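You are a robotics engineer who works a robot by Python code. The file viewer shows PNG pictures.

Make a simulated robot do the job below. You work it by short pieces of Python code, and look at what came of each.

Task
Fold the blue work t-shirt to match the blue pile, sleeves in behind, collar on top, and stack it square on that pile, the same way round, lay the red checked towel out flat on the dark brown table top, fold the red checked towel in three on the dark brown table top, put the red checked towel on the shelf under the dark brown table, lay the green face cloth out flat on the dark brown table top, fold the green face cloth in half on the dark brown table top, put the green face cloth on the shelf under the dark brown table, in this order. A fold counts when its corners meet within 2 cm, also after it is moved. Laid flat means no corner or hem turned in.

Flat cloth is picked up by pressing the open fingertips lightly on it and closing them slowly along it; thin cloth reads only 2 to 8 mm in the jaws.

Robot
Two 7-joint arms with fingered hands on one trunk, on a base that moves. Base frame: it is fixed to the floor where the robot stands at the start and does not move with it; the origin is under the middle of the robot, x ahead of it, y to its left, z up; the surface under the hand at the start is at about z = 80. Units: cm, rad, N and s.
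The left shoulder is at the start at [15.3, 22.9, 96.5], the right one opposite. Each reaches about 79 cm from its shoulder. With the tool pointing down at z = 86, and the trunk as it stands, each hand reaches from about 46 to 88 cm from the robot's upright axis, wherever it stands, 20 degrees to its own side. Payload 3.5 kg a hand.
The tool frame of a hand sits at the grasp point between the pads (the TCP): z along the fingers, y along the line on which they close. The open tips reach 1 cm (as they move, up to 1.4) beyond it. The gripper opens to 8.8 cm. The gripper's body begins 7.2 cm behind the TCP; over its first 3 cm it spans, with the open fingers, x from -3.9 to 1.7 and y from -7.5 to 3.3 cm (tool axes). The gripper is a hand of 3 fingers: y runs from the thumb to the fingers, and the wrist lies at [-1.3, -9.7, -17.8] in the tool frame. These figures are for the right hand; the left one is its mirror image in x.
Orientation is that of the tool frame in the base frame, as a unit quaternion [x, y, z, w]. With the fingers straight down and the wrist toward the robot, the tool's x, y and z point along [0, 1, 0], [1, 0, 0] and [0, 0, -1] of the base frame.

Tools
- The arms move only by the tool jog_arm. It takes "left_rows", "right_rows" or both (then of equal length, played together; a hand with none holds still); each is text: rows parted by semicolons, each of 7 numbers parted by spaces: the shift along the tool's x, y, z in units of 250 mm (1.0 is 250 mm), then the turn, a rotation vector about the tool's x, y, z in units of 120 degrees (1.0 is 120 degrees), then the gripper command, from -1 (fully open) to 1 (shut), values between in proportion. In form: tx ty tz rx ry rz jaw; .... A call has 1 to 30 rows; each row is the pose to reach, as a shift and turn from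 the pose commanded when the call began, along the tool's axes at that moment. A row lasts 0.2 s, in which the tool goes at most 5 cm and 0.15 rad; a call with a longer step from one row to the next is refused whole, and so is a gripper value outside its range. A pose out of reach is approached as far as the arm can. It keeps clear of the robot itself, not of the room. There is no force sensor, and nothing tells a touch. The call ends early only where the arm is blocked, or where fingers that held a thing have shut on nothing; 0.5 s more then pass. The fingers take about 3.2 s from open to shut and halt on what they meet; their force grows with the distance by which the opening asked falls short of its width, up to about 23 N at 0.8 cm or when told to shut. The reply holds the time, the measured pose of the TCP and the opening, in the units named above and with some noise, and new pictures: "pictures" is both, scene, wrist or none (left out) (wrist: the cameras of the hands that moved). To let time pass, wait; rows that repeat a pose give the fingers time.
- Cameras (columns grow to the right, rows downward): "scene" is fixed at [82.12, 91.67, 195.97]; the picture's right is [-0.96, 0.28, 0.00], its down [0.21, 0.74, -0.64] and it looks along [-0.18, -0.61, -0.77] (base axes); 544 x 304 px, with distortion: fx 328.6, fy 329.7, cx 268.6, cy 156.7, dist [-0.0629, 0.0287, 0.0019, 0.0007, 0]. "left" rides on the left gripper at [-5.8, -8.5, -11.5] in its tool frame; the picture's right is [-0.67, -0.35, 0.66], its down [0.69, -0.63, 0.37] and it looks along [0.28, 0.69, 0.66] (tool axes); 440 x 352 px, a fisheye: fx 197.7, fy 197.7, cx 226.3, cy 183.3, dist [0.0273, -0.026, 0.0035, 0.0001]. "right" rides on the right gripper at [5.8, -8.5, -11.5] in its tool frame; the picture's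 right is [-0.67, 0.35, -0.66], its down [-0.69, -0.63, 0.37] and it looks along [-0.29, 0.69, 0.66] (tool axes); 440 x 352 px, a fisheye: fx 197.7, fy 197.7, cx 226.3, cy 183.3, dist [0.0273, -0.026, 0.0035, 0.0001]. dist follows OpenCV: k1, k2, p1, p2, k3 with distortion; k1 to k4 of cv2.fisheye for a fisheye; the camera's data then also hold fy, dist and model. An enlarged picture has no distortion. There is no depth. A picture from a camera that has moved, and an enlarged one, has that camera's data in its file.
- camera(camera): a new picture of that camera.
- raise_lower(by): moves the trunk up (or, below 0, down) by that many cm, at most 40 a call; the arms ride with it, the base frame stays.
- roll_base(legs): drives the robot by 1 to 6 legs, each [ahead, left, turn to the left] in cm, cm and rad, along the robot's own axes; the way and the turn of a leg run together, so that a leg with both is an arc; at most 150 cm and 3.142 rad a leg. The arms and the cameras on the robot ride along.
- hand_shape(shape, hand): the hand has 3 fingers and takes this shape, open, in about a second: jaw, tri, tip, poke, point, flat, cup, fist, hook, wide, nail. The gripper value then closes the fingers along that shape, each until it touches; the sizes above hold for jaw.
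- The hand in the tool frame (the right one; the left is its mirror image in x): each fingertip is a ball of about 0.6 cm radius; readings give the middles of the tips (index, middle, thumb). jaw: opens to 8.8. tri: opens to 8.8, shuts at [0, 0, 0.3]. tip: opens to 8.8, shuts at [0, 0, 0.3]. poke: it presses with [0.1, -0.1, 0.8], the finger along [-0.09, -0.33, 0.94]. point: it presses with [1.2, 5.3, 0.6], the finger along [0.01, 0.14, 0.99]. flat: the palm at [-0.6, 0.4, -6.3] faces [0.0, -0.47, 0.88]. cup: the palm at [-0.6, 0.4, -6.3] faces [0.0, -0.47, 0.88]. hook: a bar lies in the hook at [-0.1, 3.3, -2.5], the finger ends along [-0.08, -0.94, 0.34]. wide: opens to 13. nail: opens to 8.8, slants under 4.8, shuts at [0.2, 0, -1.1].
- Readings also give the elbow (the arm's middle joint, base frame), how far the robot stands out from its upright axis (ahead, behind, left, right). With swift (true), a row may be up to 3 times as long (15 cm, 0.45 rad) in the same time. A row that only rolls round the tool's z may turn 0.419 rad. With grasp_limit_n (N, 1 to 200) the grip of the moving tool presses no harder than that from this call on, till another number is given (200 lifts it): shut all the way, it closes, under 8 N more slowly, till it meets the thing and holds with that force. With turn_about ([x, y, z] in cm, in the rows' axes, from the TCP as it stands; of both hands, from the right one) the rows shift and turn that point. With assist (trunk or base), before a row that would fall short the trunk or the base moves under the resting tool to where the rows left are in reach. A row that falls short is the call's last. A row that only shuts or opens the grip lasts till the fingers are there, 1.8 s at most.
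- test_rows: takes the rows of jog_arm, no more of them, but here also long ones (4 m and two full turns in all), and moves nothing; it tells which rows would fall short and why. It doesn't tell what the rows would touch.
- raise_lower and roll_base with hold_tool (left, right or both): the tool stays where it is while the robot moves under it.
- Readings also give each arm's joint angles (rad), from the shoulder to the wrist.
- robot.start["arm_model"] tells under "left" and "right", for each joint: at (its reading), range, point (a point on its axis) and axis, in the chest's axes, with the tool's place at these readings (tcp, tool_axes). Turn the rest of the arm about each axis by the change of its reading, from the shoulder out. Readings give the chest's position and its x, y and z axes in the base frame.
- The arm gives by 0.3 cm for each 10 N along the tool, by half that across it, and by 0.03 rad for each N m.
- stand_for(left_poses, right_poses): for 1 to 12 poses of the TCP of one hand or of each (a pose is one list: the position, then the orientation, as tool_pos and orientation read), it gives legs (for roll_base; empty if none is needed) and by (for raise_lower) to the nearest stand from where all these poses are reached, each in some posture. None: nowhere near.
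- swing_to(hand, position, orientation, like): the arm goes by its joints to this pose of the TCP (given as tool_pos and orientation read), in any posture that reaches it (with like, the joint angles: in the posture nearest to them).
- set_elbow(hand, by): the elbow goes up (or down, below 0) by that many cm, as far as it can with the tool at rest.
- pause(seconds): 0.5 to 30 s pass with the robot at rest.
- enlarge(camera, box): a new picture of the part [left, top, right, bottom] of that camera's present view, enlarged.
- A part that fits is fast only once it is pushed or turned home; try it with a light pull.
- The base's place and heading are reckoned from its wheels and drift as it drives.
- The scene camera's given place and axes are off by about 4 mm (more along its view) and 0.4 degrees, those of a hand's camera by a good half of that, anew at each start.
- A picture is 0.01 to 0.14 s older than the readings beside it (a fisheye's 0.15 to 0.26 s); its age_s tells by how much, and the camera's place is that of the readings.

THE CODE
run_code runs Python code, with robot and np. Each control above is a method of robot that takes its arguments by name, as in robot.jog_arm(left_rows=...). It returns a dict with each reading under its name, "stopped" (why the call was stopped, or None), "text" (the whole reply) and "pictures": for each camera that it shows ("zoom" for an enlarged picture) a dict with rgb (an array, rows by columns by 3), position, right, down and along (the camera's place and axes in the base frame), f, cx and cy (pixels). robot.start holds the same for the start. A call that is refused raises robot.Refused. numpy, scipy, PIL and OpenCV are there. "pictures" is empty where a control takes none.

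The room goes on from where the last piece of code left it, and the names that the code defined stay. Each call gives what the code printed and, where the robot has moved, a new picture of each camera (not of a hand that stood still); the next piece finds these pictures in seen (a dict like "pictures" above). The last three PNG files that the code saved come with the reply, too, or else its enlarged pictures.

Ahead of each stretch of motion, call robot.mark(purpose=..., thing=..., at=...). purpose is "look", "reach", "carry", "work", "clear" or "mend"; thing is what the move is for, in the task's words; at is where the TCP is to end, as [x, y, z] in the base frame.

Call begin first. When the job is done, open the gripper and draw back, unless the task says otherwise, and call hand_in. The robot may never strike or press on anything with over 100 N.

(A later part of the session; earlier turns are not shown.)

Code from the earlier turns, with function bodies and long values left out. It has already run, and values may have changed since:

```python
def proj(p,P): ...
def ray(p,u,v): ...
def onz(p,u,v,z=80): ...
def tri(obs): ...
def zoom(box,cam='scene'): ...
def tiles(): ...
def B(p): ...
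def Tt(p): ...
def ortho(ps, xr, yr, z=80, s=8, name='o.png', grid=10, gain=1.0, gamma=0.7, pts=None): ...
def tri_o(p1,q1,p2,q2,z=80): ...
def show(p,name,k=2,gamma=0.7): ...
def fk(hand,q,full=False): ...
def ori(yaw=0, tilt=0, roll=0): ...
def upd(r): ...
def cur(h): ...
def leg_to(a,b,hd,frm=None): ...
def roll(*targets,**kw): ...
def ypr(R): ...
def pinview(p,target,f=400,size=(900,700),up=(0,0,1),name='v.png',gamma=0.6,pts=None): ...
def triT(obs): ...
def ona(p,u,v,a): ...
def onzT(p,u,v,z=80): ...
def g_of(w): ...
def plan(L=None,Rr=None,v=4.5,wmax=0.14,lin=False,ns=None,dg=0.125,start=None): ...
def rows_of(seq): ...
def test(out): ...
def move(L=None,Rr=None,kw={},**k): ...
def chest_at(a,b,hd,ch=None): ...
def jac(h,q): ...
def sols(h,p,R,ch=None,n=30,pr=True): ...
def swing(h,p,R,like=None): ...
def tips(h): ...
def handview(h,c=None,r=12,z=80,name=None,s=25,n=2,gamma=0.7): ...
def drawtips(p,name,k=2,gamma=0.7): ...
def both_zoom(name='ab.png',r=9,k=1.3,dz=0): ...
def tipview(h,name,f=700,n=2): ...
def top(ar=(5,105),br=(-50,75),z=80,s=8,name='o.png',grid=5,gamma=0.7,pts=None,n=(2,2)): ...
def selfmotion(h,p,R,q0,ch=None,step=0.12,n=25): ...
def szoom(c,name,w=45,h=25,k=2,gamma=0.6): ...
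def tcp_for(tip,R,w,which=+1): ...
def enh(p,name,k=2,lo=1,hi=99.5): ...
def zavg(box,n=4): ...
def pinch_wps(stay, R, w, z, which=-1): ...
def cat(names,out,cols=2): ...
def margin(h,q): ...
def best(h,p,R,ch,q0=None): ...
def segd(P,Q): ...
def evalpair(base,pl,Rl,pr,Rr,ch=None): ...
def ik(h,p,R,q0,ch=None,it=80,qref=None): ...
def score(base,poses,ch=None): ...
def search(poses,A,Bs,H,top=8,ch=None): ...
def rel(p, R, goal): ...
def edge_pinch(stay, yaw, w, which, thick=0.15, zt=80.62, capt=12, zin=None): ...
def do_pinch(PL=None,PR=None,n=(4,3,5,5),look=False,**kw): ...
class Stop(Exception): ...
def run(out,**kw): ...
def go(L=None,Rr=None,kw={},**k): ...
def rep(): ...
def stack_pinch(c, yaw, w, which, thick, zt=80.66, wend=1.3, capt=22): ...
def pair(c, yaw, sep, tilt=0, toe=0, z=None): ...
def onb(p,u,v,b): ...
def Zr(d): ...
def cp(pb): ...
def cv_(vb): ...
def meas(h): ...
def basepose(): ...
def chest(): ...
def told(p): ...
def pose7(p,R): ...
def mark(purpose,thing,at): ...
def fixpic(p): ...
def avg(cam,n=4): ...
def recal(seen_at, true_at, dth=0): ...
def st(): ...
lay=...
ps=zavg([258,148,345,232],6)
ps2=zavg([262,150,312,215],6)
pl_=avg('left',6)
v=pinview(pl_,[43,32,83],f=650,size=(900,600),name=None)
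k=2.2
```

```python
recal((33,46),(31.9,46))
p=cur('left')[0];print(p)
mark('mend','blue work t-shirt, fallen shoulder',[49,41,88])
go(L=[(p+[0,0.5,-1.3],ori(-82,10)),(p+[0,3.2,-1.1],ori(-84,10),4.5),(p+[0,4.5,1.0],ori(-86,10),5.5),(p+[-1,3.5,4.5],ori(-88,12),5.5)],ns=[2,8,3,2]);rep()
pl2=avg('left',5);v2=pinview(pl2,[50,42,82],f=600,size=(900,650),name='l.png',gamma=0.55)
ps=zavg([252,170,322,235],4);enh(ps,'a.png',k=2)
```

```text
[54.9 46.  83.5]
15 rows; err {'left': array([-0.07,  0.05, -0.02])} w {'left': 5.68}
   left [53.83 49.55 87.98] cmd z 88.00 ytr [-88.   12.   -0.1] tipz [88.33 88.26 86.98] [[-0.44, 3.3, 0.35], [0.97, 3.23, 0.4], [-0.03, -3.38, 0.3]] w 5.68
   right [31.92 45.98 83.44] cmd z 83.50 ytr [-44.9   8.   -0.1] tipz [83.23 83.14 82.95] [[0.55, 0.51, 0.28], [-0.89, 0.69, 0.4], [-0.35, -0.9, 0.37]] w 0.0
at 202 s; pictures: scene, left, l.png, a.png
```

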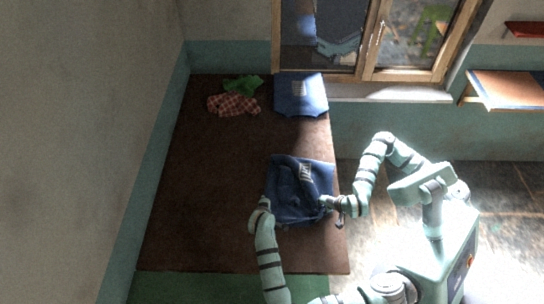

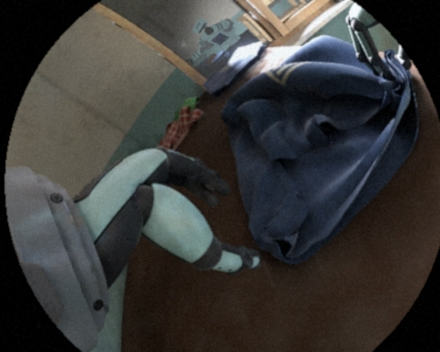

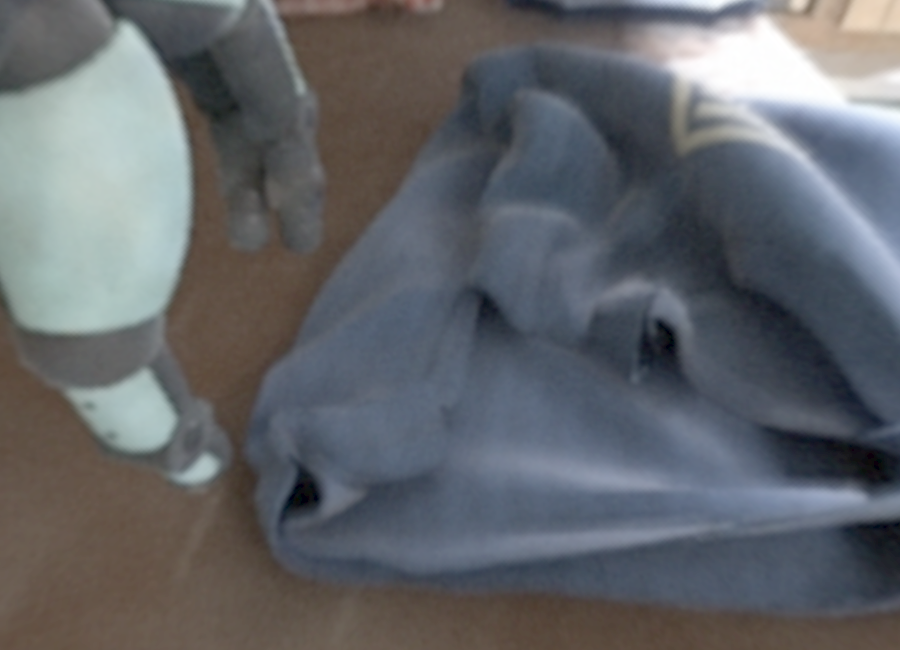

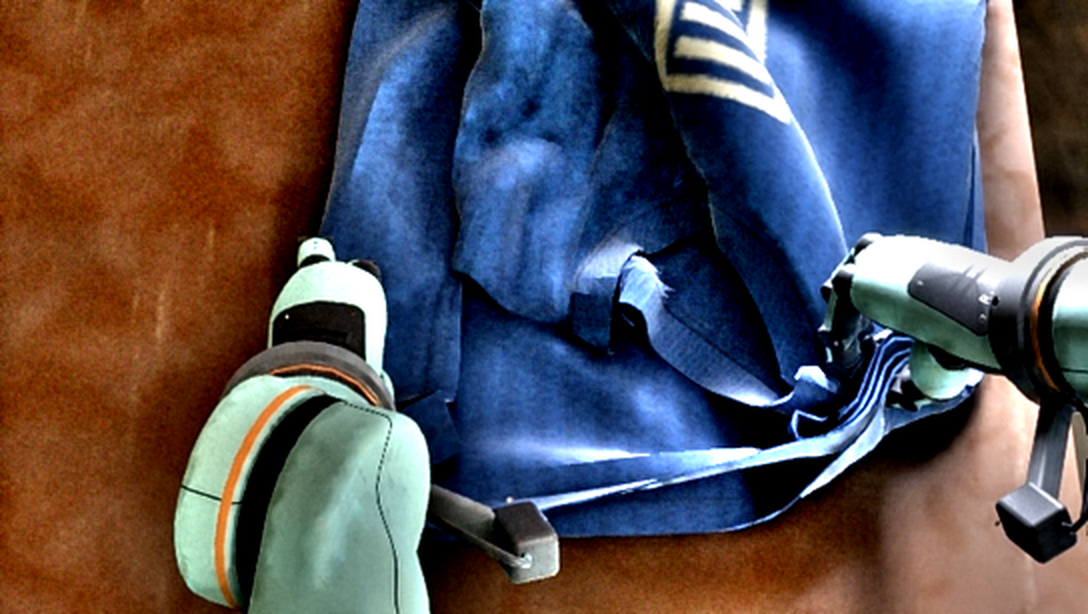

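```python
v1=dict(v);v1['position']=v['position']+B([-1.1,0,0])
for nm,s_,l1,l2 in[('shoulder',(456,270),(290,545),(472,287)),('collar tip',(610,353),(617,652),(636,381)),('sh mid',(540,318),(400,612),(530,335)),('ridge',(462,155),(302,415),(487,212)),('neck top',(635,250),(607,485),(655,287))]:
    o1=(v1,l1[0]/1.2,l1[1]/1.2);o2=(v2,*l2);o3=(ps,s_[0]/2,s_[1]/2)
    print(nm,triT([o1,o2]),triT([o2,o3]),triT([o1,o2,o3]))
```

```text
shoulder (array([49.1, 43.3, 84.9]), [0.02, 0.02]) (array([49.2, 40.2, 82.6]), [0.07, 0.07]) (array([49.3, 40.4, 82.8]), [0.18, 0.07, 0.16])
collar tip (array([41.9, 40.8, 78.6]), [0.03, 0.03]) (array([42.6, 43. , 80.7]), [0.03, 0.03]) (array([42.6, 42.8, 80.6]), [0.12, 0.05, 0.09])
sh mid (array([47.4, 53.5, 91.7]), [0.01, 0.01]) (array([46.2, 42. , 81.9]), [0.62, 0.62]) (array([46.6, 42.4, 82.2]), [0.73, 0.27, 0.99])
ridge (array([49. , 38. , 84.9]), [0.1, 0.1]) (array([49. , 34.5, 82.9]), [0.11, 0.11]) (array([49.2, 34.6, 83.1]), [0.28, 0.1, 0.24])
neck top (array([41.4, 38. , 81.8]), [0.01, 0.01]) (array([41.5, 38.7, 82.1]), [0.1, 0.1]) (array([41.5, 38.6, 82.1]), [0.09, 0.06, 0.15])
at 202 s; pictures: none, as the robot has not moved
```

```python
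R=ori(-90,8)
go(L=[([49,41.5,86],R,4.6),([48.1,39.8,82.55],R,4.6)],v=[3,1.3]);tipview('left','l0.png',f=600)
go(L=[([48.1,39.6,82.3],R,0),(None,None,0)],ns=[10,2],lin=True);rep()
go(L=[([49,41,85.5],R)],v=1.3);rep();tipview('left','l1.png',f=500);cat(['l0.png','l1.png'],'c.png')
enh(zavg([252,160,342,235],3),'a.png',k=2)
```

```text
7 rows; err {'left': array([-0.02,  0.05, -0.03])} w {'left': 4.73}
12 rows; err {'left': array([-0.01,  0.09, -0.06])} w {'left': 0.71}
   left [48.09 39.69 82.24] cmd z 82.30 ytr [-89.9   8.   -0.1] tipz [82.14 82.2  82.15] [[-0.49, 0.83, 0.22], [0.87, 0.6, 0.12], [-0.06, -0.47, 0.03]] w 0.71
   right [31.93 45.99 83.45] cmd z 83.50 ytr [-44.9   8.   -0.1] tipz [83.24 83.15 82.96] [[0.55, 0.51, 0.28], [-0.89, 0.69, 0.4], [-0.35, -0.9, 0.37]] w 0.0
3 rows; err {'left': array([-0.04,  0.09, -0.03])} w {'left': 0.37}
   left [48.96 41.09 85.47] cmd z 85.50 ytr [-89.9   8.1  -0.1] tipz [85.3  85.31 85.27] [[-0.63, 0.83, 0.29], [0.93, 0.46, 0.23], [-0.03, -0.39, 0.15]] w 0.37
   right [31.93 46.   83.45] cmd z 83.50 ytr [-44.9   8.   -0.1] tipz [83.24 83.15 82.96] [[0.55, 0.51, 0.28], [-0.89, 0.69, 0.4], [-0.35, -0.9, 0.37]] w 0.0
at 211 s; pictures: scene, left, c.png, a.png
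```

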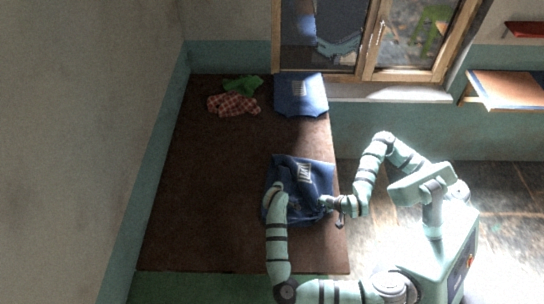

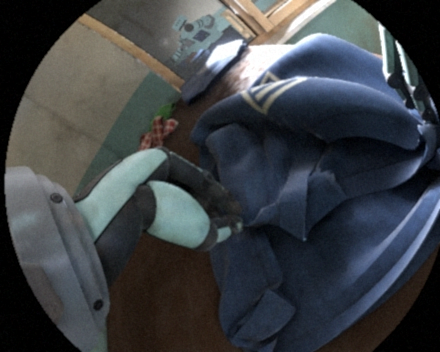

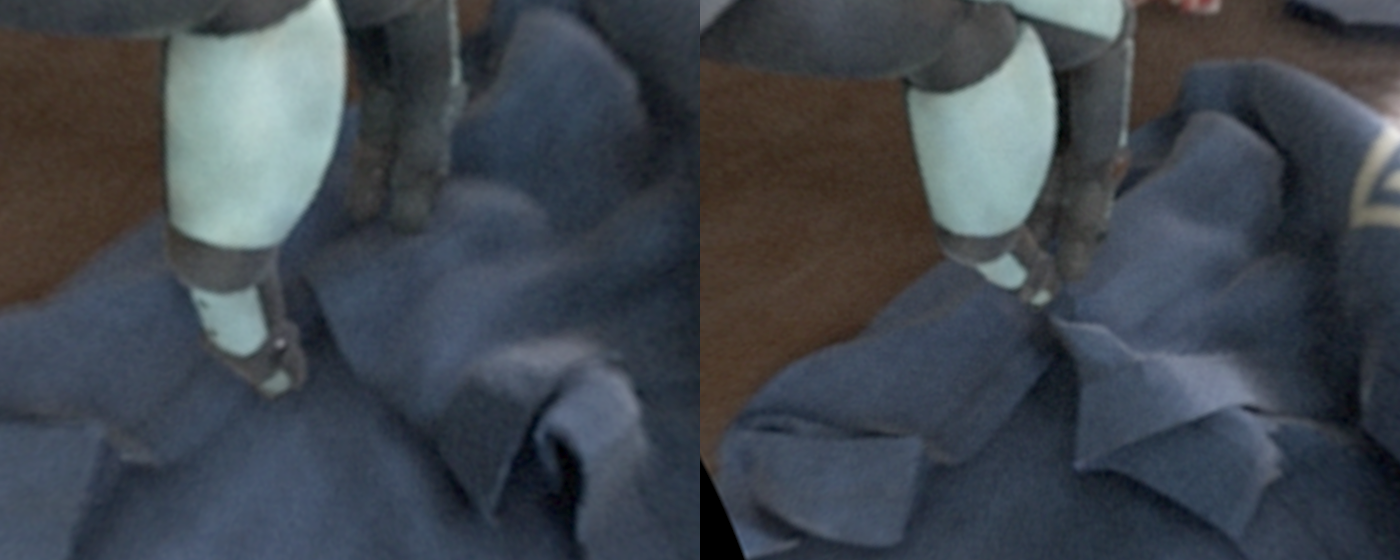

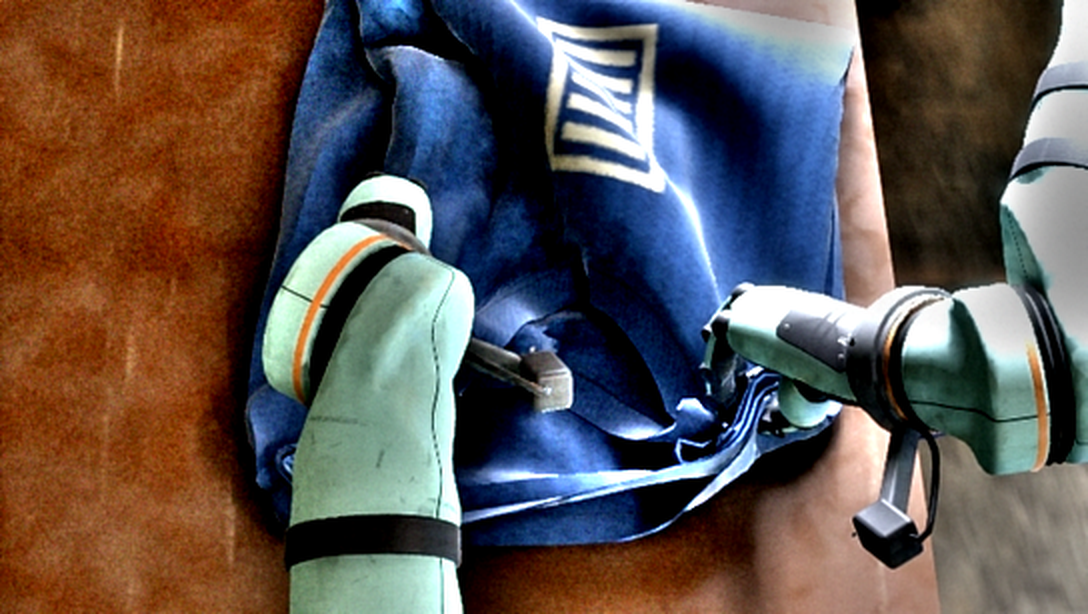

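```python
mark('mend','blue work t-shirt, fallen shoulder',[55.8,45.7,83.3])
go(L=[([53,44,87.5],ori(-92,14)),([55.8,45.7,84],ori(-95,20))],Rr=[([32.2,48.3,84],ori(-47,8)),([32.4,50.2,83.5],ori(-48,8))],v=1.3);st()
top(ar=(15,70),br=(5,65),s=15,n=(1,2),z=81.5);tipview('left','l.png',f=400);tipview('right','r.png',f=400);cat(['l.png','r.png'],'c.png')
```

```text
8 rows; err {'left': array([-0.01,  0.09, -0.05]), 'right': array([ 0.  , -0.05, -0.05])} w {'left': 0.37, 'right': 0.0}
left p [55.79 45.79 83.95] ytr [-95.  20.   0.] w 0.37 q [ 1.3   1.18 -0.49  1.49  2.11 -1.17 -0.2 ] elb [45. 86. 89.]
right p [32.4  50.15 83.45] ytr [-48.    8.   -0.3] w 0.0 q [ 2.35  0.38 -1.46  1.86  1.93 -2.15  2.83] elb [ 11.  33. 106.]
t 212.9 base [-11.3  74.6 -40.9] chest [-3.7 67.7 95.1] bow 0.427 travel [-5.3, 40.1]
at 213 s; pictures: scene, right, left, o.png, c.png
```

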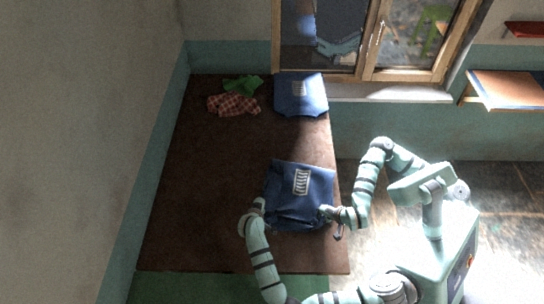

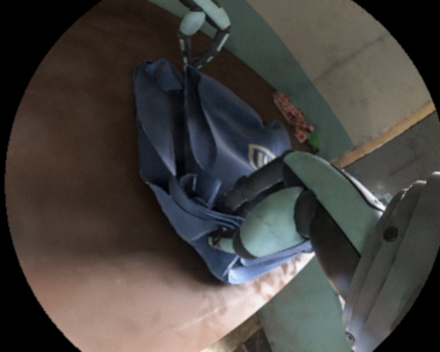

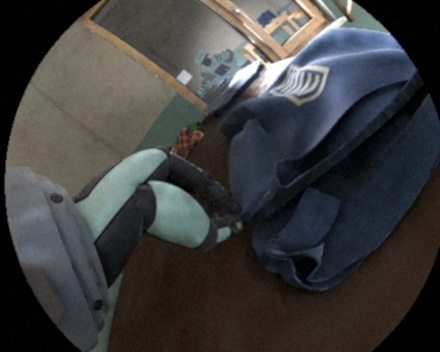

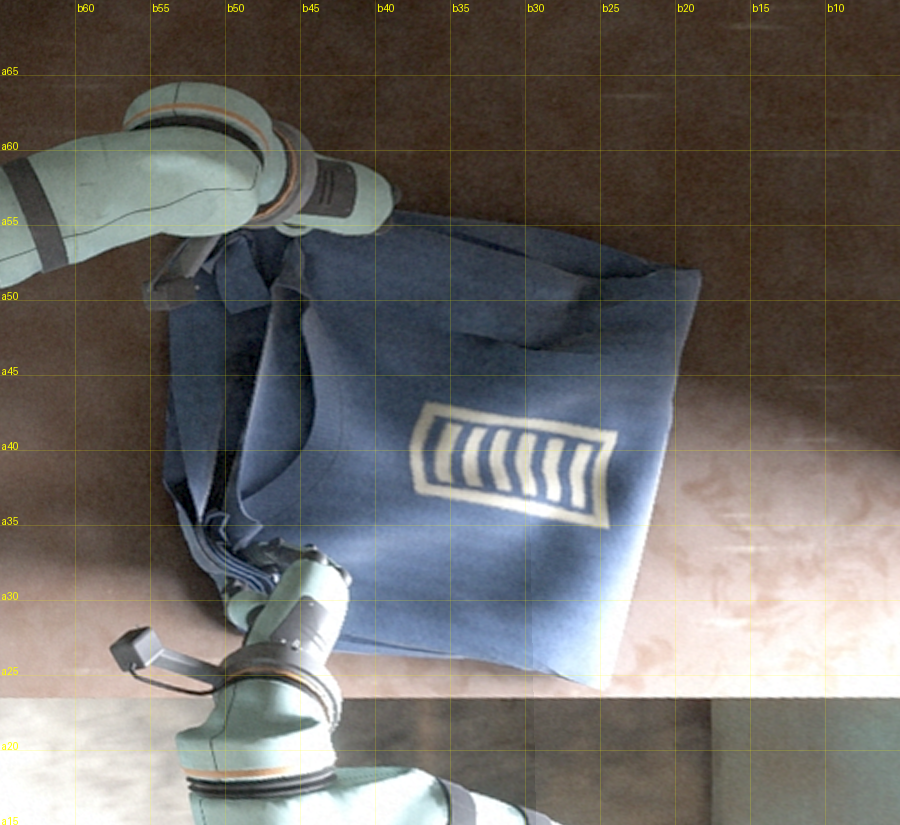

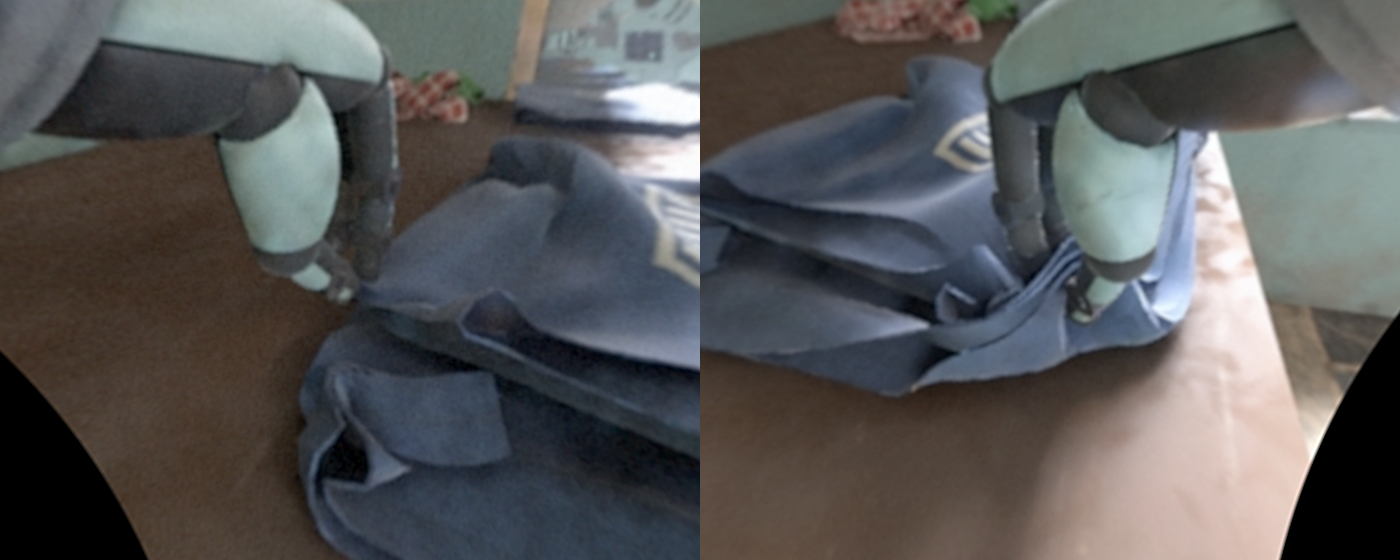

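```python
ps=zavg([255,150,345,235],4);enh(ps,'a.png',k=2)
pl_=avg('left',5);vl=pinview(pl_,[42,33,83],f=700,size=(900,600),name='l.png',gamma=0.55)
pr_=avg('right',5);vr=pinview(pr_,[42,33,83],f=600,size=(900,600),name='r.png',gamma=0.55)
```

```text
at 213 s; pictures: a.png, l.png, r.png
```

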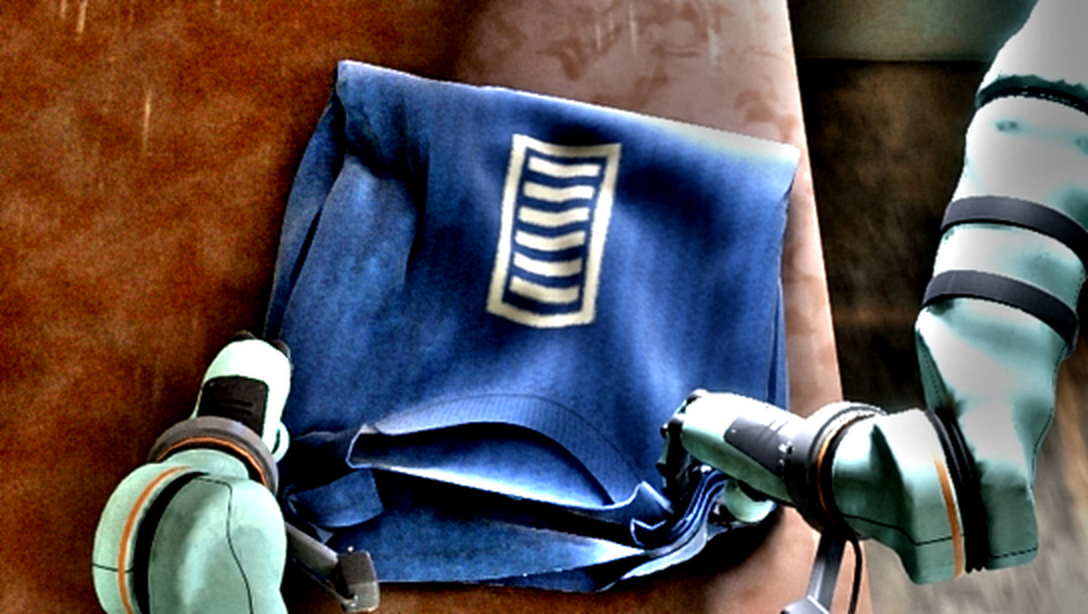

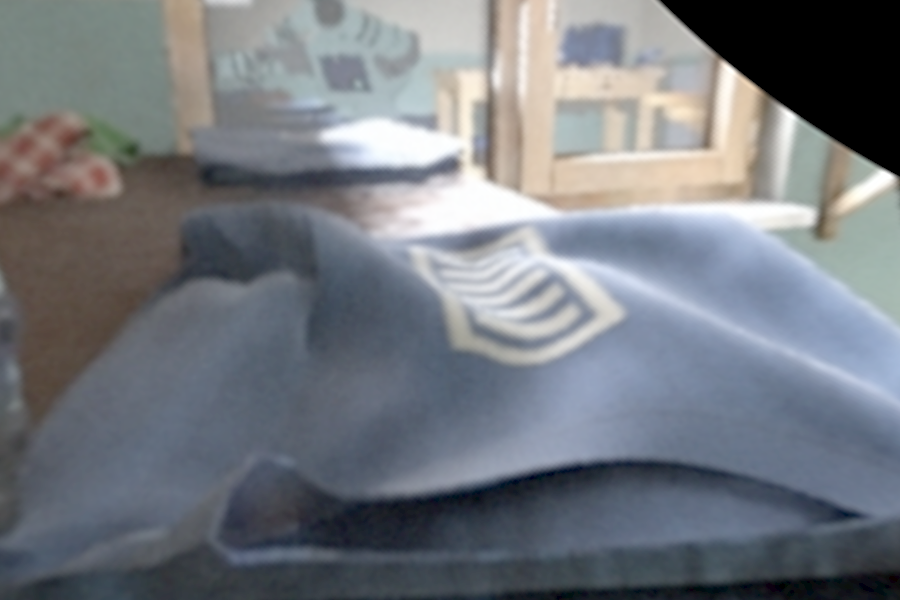

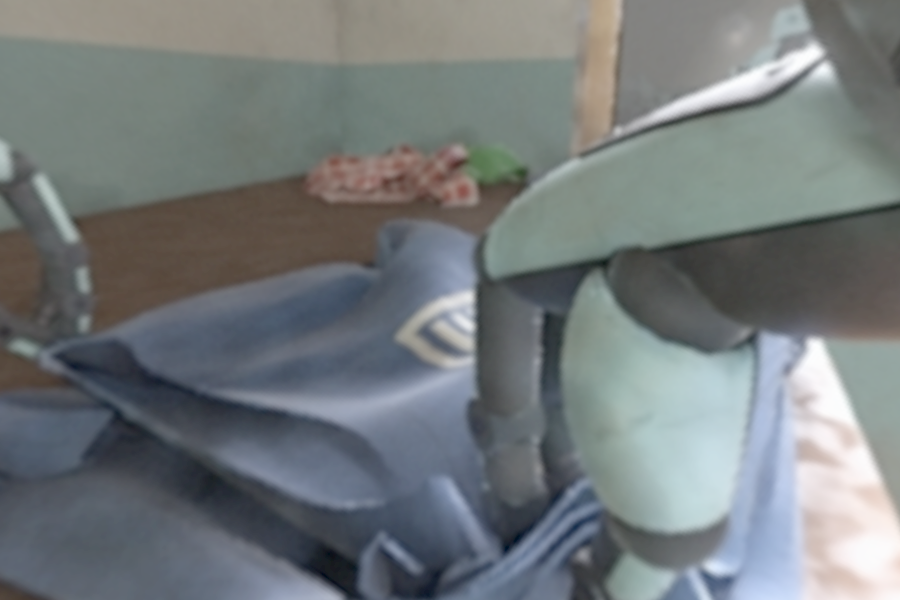

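```python
for nm,s_,l_ in[('print far-fold',(514,135),(410,247)),('print near-fold',(621,145),(533,227)),('print near-top',(593,322),(626,315)),('print far-top',(487,310),(455,346)),('fold far corner',(340,62),(188,213))]:
    print(nm,triT([(ps,s_[0]/2,s_[1]/2),(vl,*l_)]))
print(triT([(ps,487/2,310/2),(vr,395,338)]),triT([(ps,340/2,62/2),(vr,385,225)]))
```

```text
print far-fold (array([41.4, 25.4, 83.4]), [0.02, 0.02])
print near-fold (array([35.2, 26.6, 84.2]), [0.04, 0.04])
print near-top (array([37.4, 38.7, 83.7]), [0.07, 0.07])
print far-top (array([43.3, 37.5, 82.9]), [0.1, 0.1])
fold far corner (array([51.8, 21.3, 85. ]), [0.06, 0.06])
(array([43.2, 37.1, 82.1]), [0.04, 0.04]) (array([52.1, 21. , 84.2]), [0.37, 0.37])
at 213 s; pictures: none, as the robot has not moved
```

```python
mark('mend','blue work t-shirt, near shoulder',[31,55,86])
p=cur('right')[0]
go(Rr=[(p+[0,0,-0.9],ori(-44,6)),(p+[-1.4,1.7,-1.0],ori(-40,6),4.5),(p+[-1.6,5.3,-0.6],ori(-33,4),5),(p+[-0.5,6,3.5],ori(-25,4),5)],ns=[2,8,4,3]);rep()
top(ar=(15,70),br=(5,65),s=15,n=(1,2),z=81.5);enh(zavg([280,195,345,240],4),'a.png',k=2);tipview('right','r.png',f=400);
```

```text
17 rows; err {'right': array([-0.02, -0.02, -0.11])} w {'right': 4.93}
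   left [55.78 45.81 83.99] cmd z 84.00 ytr [-95.  20.   0.] tipz [84.   83.98 83.77] [[-0.63, 0.83, 0.29], [0.92, 0.41, 0.16], [-0.12, -0.34, 0.11]] w 0.37
   right [31.88 56.18 86.89] cmd z 87.00 ytr [-25.1   4.1  -0.1] tipz [86.74 86.84 86.33] [[0.52, 3.08, 0.37], [-0.87, 3.08, 0.27], [-0.02, -3.14, 0.34]] w 4.93
at 217 s; pictures: scene, right, o.png, a.png, r.png
```

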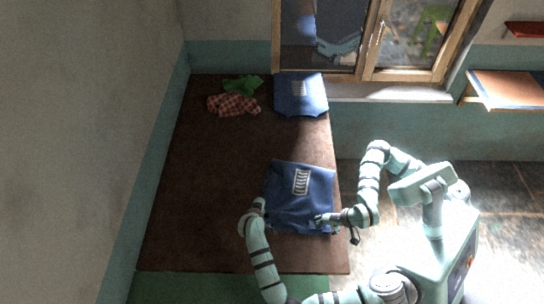

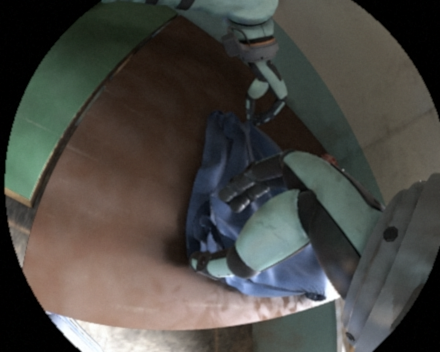

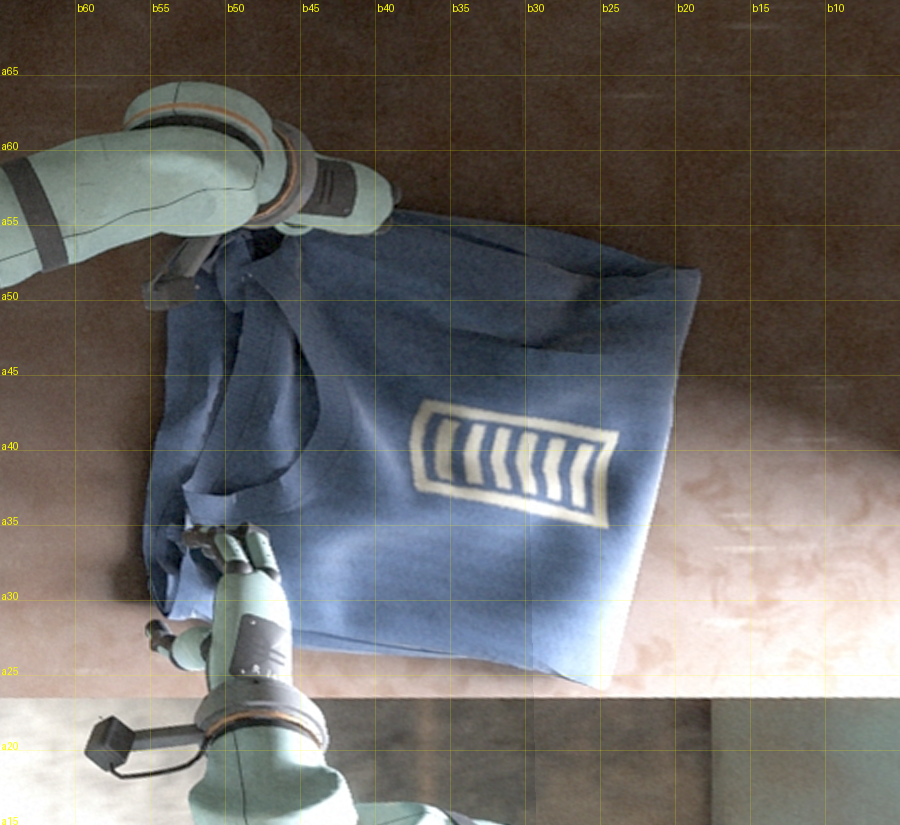

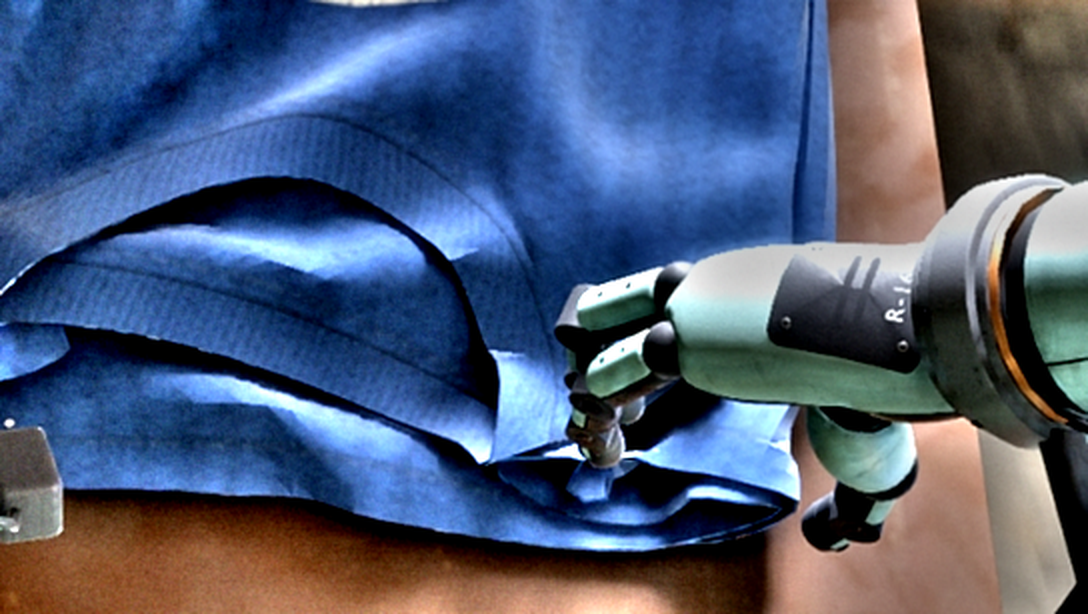

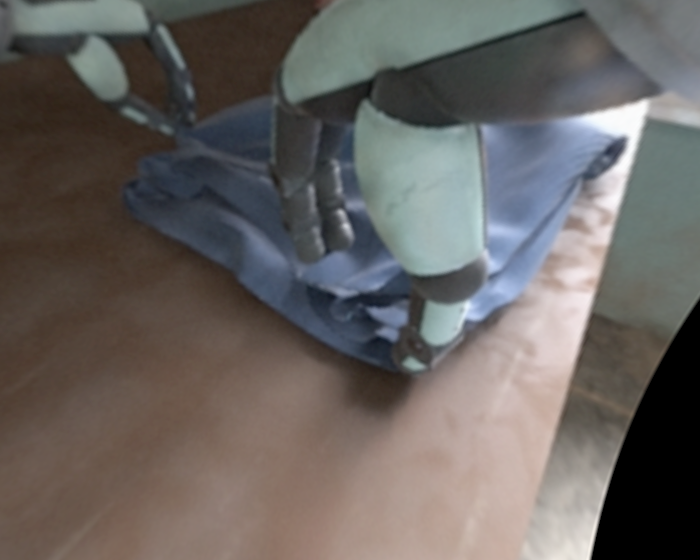

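```python
mark('mend','blue work t-shirt, even up hem and collar',[41.5,54,81])
R=ori(-8,0)
go(Rr=[([40.5,54.6,85],R,8.8),([41.3,54.0,81.05],R,8.8)],ns=[8,4]);rep()
tipview('right','r0.png',f=500)
go(L=[([56.3,50.3,83.6],ori(-95,20))],v=0.8);rep()
tipview('right','r1.png',f=500);cat(['r0.png','r1.png'],'c.png')
top(ar=(15,70),br=(5,65),s=15,n=(1,2),z=81.5);
```

```text
12 rows; err {'right': array([-0.01,  0.05,  0.07])} w {'right': 8.3}
   left [55.73 45.82 84.03] cmd z 84.00 ytr [-95.1  20.    0.1] tipz [84.04 84.02 83.81] [[-0.63, 0.83, 0.29], [0.92, 0.41, 0.16], [-0.12, -0.34, 0.11]] w 0.37
   right [41.29 54.05 81.12] cmd z 81.05 ytr [-8.   0.1 -0.1] tipz [80.93 80.82 81.02] [[0.54, 4.9, 0.2], [-0.85, 5.03, 0.31], [-0.01, -5.06, 0.09]] w 8.3
6 rows; err {'left': array([-0.05,  0.05, -0.03])} w {'left': 0.37}
   left [56.25 50.35 83.57] cmd z 83.60 ytr [-94.9  20.   -0. ] tipz [83.58 83.56 83.35] [[-0.63, 0.83, 0.29], [0.92, 0.41, 0.16], [-0.12, -0.34, 0.11]] w 0.37
   right [41.31 54.03 81.12] cmd z 81.05 ytr [-8.   0.3 -0. ] tipz [80.94 80.72 81.01] [[0.54, 4.9, 0.2], [-0.91, 5.04, 0.42], [-0.01, -5.06, 0.09]] w 8.33
at 221 s; pictures: scene, right, left, c.png, o.png
```

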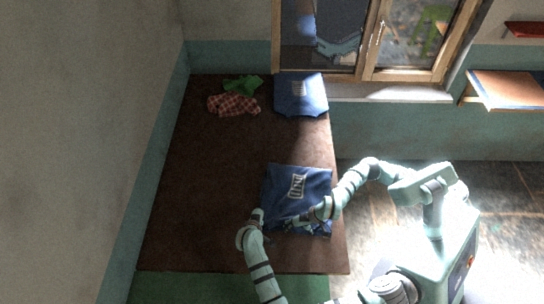

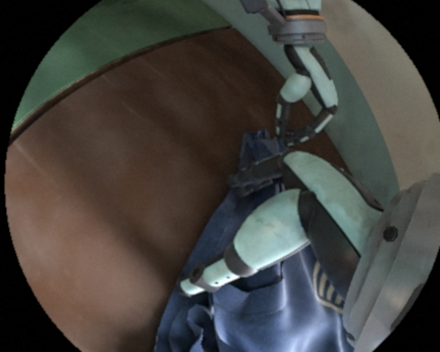

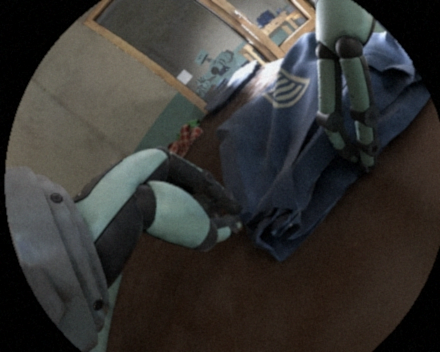

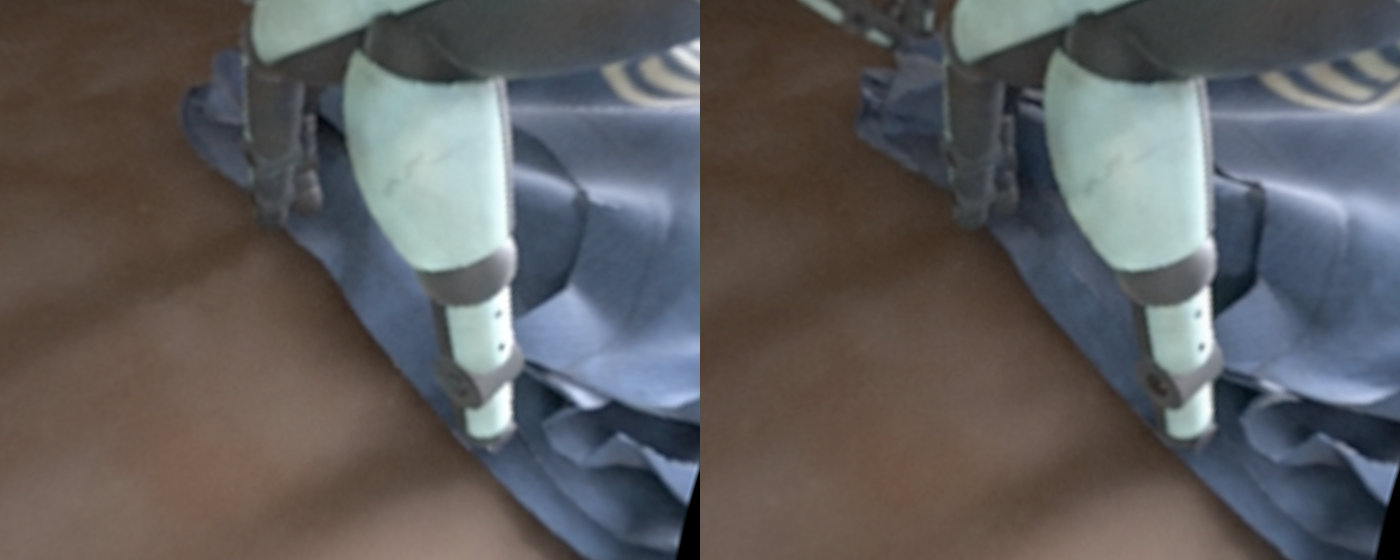

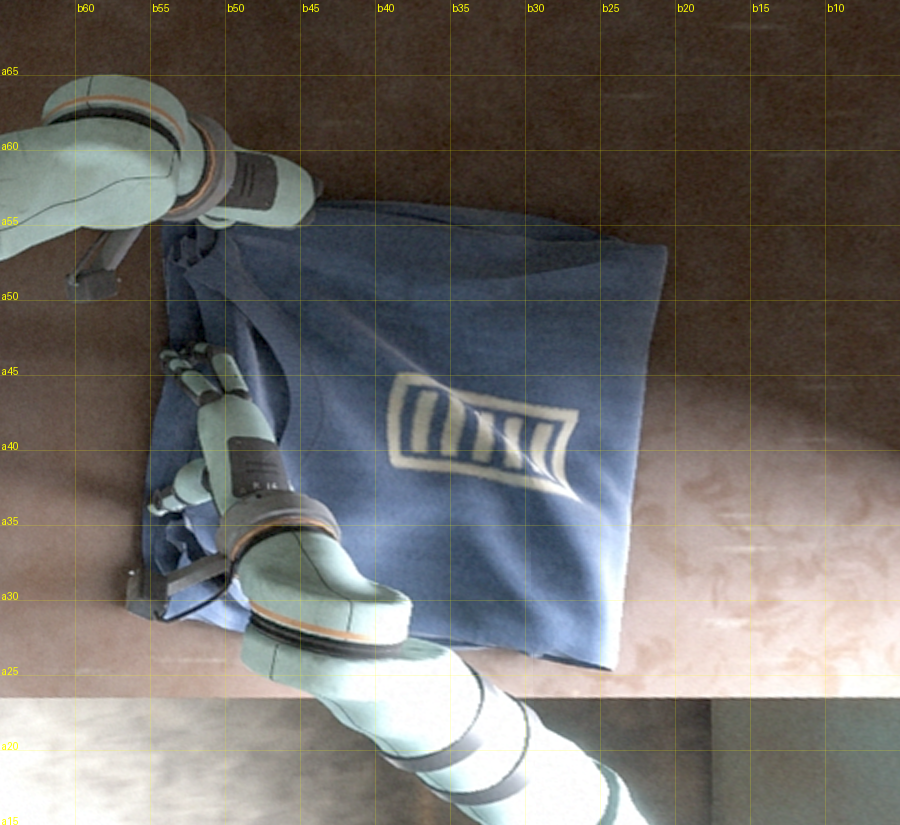

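```python
mark('mend','blue work t-shirt, far shoulder',[56,55,87])
p=cur('left')[0]
go(L=[(p+[0,0.8,-1.0],ori(-95,20)),(p+[0,2.4,-0.5],None,3.8),(p+[0,4.5,0.6],ori(-93,15),4.5),(p+[0,4.5,4.5],ori(-90,10),5)],ns=[2,7,3,2])
tipview('left','l.png',f=450)
mark('mend','blue work t-shirt, fold end',[22,30,90])
go(Rr=[([40.5,54,86],None,8.8),([24,33,90],ori(-20,15),7)],v=[2.5,4]);st()
top(ar=(15,70),br=(5,65),s=15,n=(1,2),z=81.5);
pr_=avg('right',5);vr=pinview(pr_,[28,26,82],f=800,size=(900,600),name='r.png',gamma=0.7)
```

```text
14 rows; err {'left': array([-0.03,  0.19, -0.04])} w {'left': 4.83}
12 rows; err {'right': array([ 0.03,  0.06, -0.05])} w {'right': 7.24}
left p [56.29 54.91 88.02] ytr [-89.8   9.8  -0.1] w 4.83 q [ 1.29  1.47 -0.48  1.62  2.26 -1.34 -0.02] elb [44. 92. 95.]
right p [24.03 33.06 89.95] ytr [-19.9  15.1  -0.2] w 7.24 q [ 1.73  1.12 -0.79  2.34  1.58 -1.83  1.76] elb [-9. 17. 97.]
t 227.8 base [-11.3  74.6 -40.9] chest [-3.7 67.7 95.1] bow 0.426 travel [-5.3, 40.1]
at 228 s; pictures: scene, right, left, l.png, o.png, r.png
```

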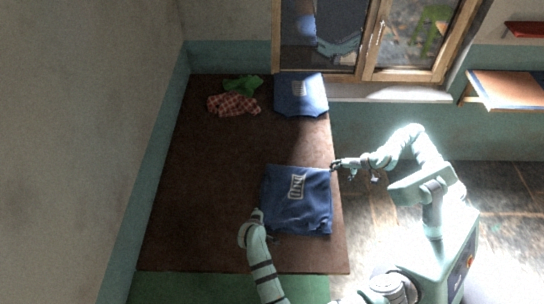

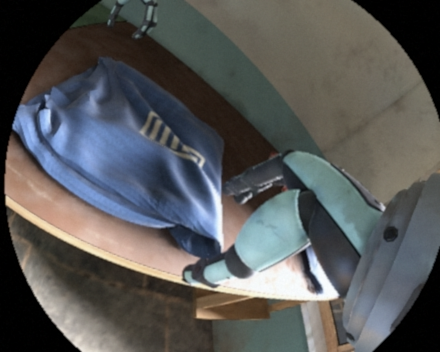

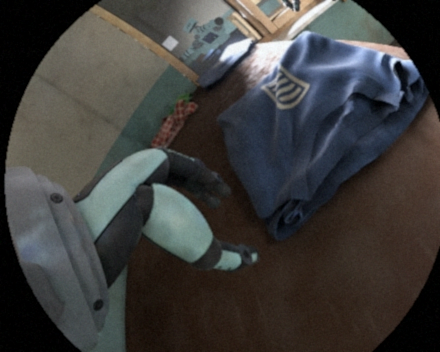

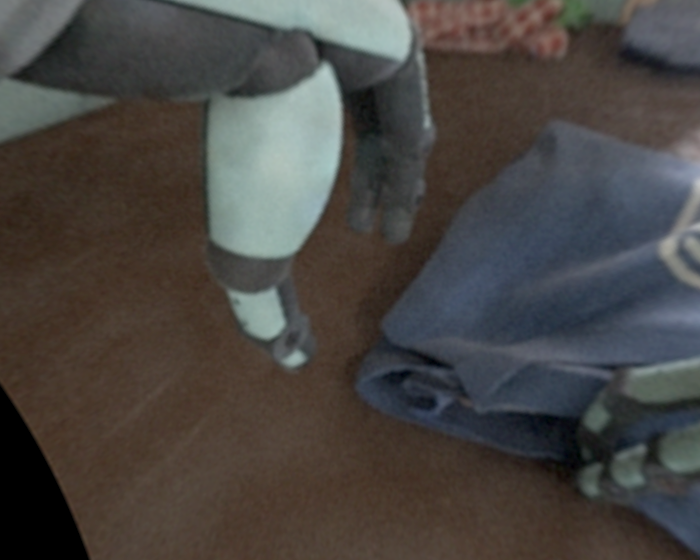

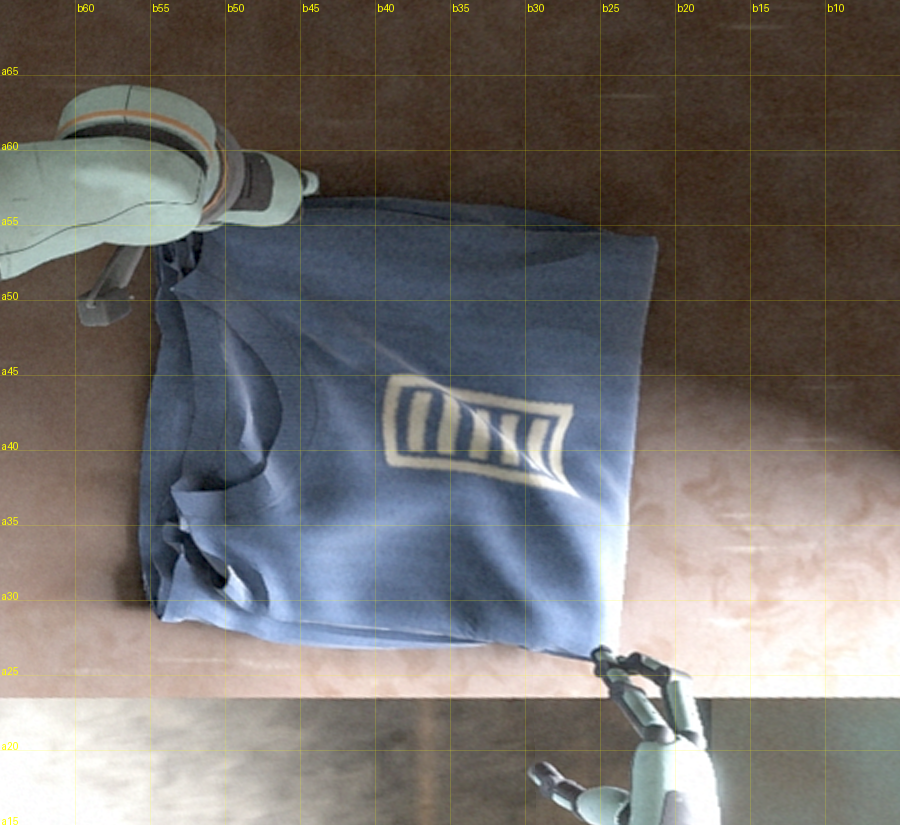

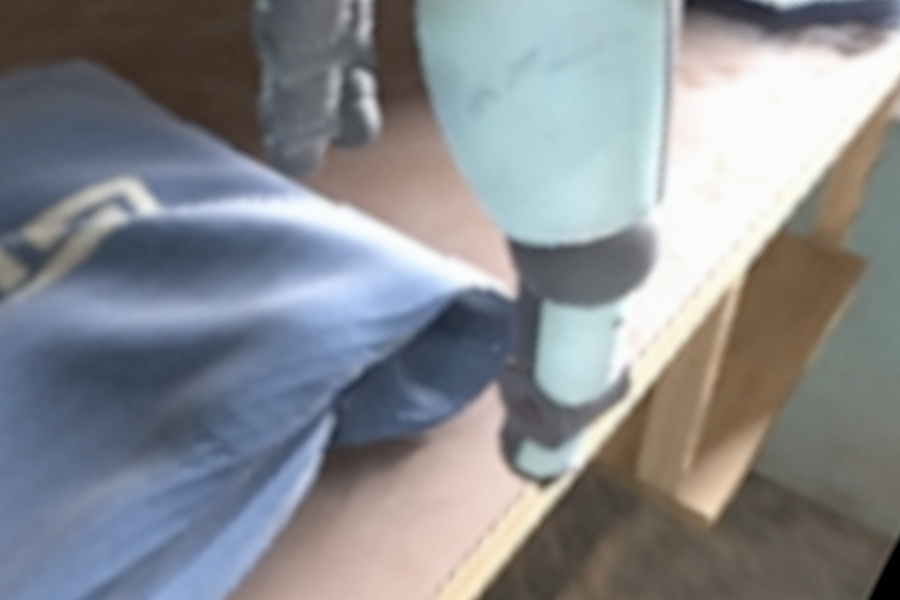

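```python
mark('mend','blue work t-shirt, tucked fold end',[40,26,83])
Rl=ori(-95,0);Rr_=ori(-85,0)
go(L=[([52,33,90],ori(-93,6),6),([50,25,88],Rl,6),([50,25,83.2],Rl,6)],Rr=[([28,29,90],ori(-65,5),6),([30.3,27,88],Rr_,6),([30.3,27,83.2],Rr_,6)],v=[4.2,3,1.8])
tipview('left','l0.png',f=450);tipview('right','r0.png',f=450)
go(L=[(None,None,0),(None,None,0)],Rr=[(None,None,0),(None,None,0)],ns=[12,2],kw=dict(grasp_limit_n=10));rep()
go(L=[([50,24.5,88],ori(-95,12)),([50,24,92.5],ori(-95,32))],Rr=[([30.3,26.5,88],ori(-85,12)),([30.3,26,92.5],ori(-85,32))],v=1.8);rep()
tipview('left','l1.png',f=450);tipview('right','r1.png',f=450);cat(['l0.png','r0.png','l1.png','r1.png'],'c.png');szoom([40,28,87],'a.png',w=60,h=38);
```

```text
12 left hand would fall short: row 9, 10, 11 (row 9: the arm is stretched; short by 0.9 cm and 0.017 rad; another posture of the arm reaches the last pose; with assist the robot looks for a place from which the rows are in reach)
left fingertips at the last pose, as now bent (base frame): [[55.2, 7.8, 82.8], [56.6, 7.2, 82.8], [57.8, 13.4, 82.8]]
right fingertips at the last pose, as now bent (base frame): [[38.0, 13.2, 82.7], [36.6, 13.6, 82.9], [38.9, 21.4, 82.9]]
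Traceback (most recent call last):
  File "code89", line 4, in <module>
    go(L=[([52,33,90],ori(-93,6),6),([50,25,88],Rl,6),([50,25,83.2],Rl,6)],Rr=[([28,29,90],ori(-65,5),6),([30.3,27,88],Rr_,6),([30.3,27,83.2],Rr_,6)],v=[4.2,3,1.8])
    ~~^^^^^^^^^^^^^^^^^^^^^^^^^^^^^^^^^^^^^^^^^^^^^^^^^^^^^^^^^^^^^^^^^^^^^^^^^^^^^^^^^^^^^^^^^^^^^^^^^^^^^^^^^^^^^^^^^^^^^^^^^^^^^^^^^^^^^^^^^^^^^^^^^^^^^^^^^^^^^^
  File "code45", line 22, in go
    if 'short' in r['text']: print(N,r['text']);raise Stop()
                                                ^^^^^^^^^^^^
Stop
at 228 s; pictures: scene
```

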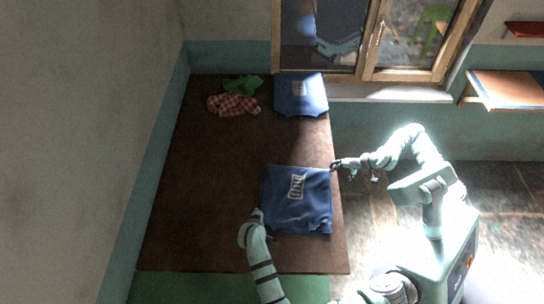

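```python
P=[([50,25,83.2],ori(-95,0),[30.3,27,83.2],ori(-80,0)),([50,24,92.5],ori(-95,32),[30.3,26,92.5],ori(-80,32)),([50,31,84],ori(-95,32),[30.3,33,84],ori(-78,32)),([50,19,81.5],ori(-92,-12),[30,21,81.5],ori(-80,-12))]
r=search(P,(-14,-10,-6),(58,63,68,73),(-42,-50,-58,-66),top=6)
```

```text
(-10, 73, -66) m0.14 d20
(-14, 68, -58) m0.09 d20
(-10, 73, -58) m0.01 d20
(-14, 63, -50) m-0.00 d20
(-10, 68, -50) m-0.00 d20
(-6, 73, -58) m-0.00 d20
at 228 s; pictures: none, as the robot has not moved
```

```python
P=[([50,25,83.2],ori(-95,0),[30.3,27,83.2],ori(-72,0)),([50,24,92.5],ori(-95,32),[30.3,26,92.5],ori(-70,30)),([50,31,84],ori(-95,32),[30.3,33,84],ori(-68,28)),([50,19,81.5],ori(-92,-10),[30,21,81.5],ori(-75,-10))]
r=search(P,(-14,-10,-6),(60,64,68,72),(-46,-52,-58,-64),top=5)
for p_ in P: evalpair(r[0][1],*p_)
```

```text
(-14, 72, -64) m0.27 d20
(-10, 72, -64) m0.21 d20
(-14, 68, -58) m0.18 d20
(-14, 64, -58) m0.14 d19
(-14, 72, -58) m0.11 d20
(-14, 72, -64) L e0.0 m0.79 [ 1.5  1.3 -0.8  1.2  2.1 -1.4  0.1] [44. 61. 95.] | R e0.0 m0.43 [ 2.3  0.  -1.4  0.9  1.7 -1.8  2.1] [ -2.  32. 101.] d20
(-14, 72, -64) L e0.0 m0.92 [ 1.1  1.3 -0.1  1.4  1.9 -1.1 -0.1] [44. 65. 89.] | R e0.0 m0.51 [ 2.4  0.1 -1.4  1.2  1.4 -2.   2.4] [ -4.  31. 104.] d20
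(-14, 72, -64) L e0.0 m0.87 [ 0.7  1.   0.4  1.6  1.8 -1.3 -0.1] [40. 69. 78.] | R e0.0 m0.37 [ 2.3 -0.  -1.5  1.3  1.5 -2.1  2.6] [ -1.  34. 101.] d20
(-14, 72, -64) L e0.0 m0.68 [ 1.8  1.  -0.9  0.7  2.  -1.6  0.1] [39. 51. 96.] | R e0.0 m0.29 [ 2.2 -0.1 -1.2  0.4  1.7 -1.7  1.7] [-0. 35. 98.] d20
at 228 s; pictures: none, as the robot has not moved
```

```python
mark('mend','blue work t-shirt, tucked fold end',[40,26,83])
roll((-12,68,-60))
Rl=ori(-95,0);Rr_=ori(-76,0)
go(L=[([50,25,88],Rl,6)],Rr=[([30.3,27,88.5],Rr_,6)],v=4.2);st()
handview('left',c=[44,26],r=14,z=83.5,n=2);drawtips(zoom([255,125,345,195]),'a.png',k=1.8)
```

```text
roll [[4.68, -4.8, -0.3333]] stopped None base [-11.9  67.7 -59.9]
6 rows; err {'left': array([ 0.11,  0.07, -0.15]), 'right': array([ 0.08,  0.01, -0.03])} w {'left': 5.92, 'right': 6.05}
left p [50.11 25.07 87.85] ytr [-95.1   0.   -0.2] w 5.92 q [ 1.54  1.35 -0.67  1.4   2.1  -1.54  0.26] elb [46. 61. 96.]
right p [30.38 27.01 88.47] ytr [-76.1  -0.2  -0.1] w 6.05 q [ 2.24  0.14 -1.14  1.18  1.92 -2.37  2.56] elb [  0.  26. 101.]
t 232.6 base [-11.9  67.7 -59.9] chest [-6.9 59.  95.1] bow 0.427 travel [-5.3, 40.1]
at 233 s; pictures: scene, right, left, left.png, a.png
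```

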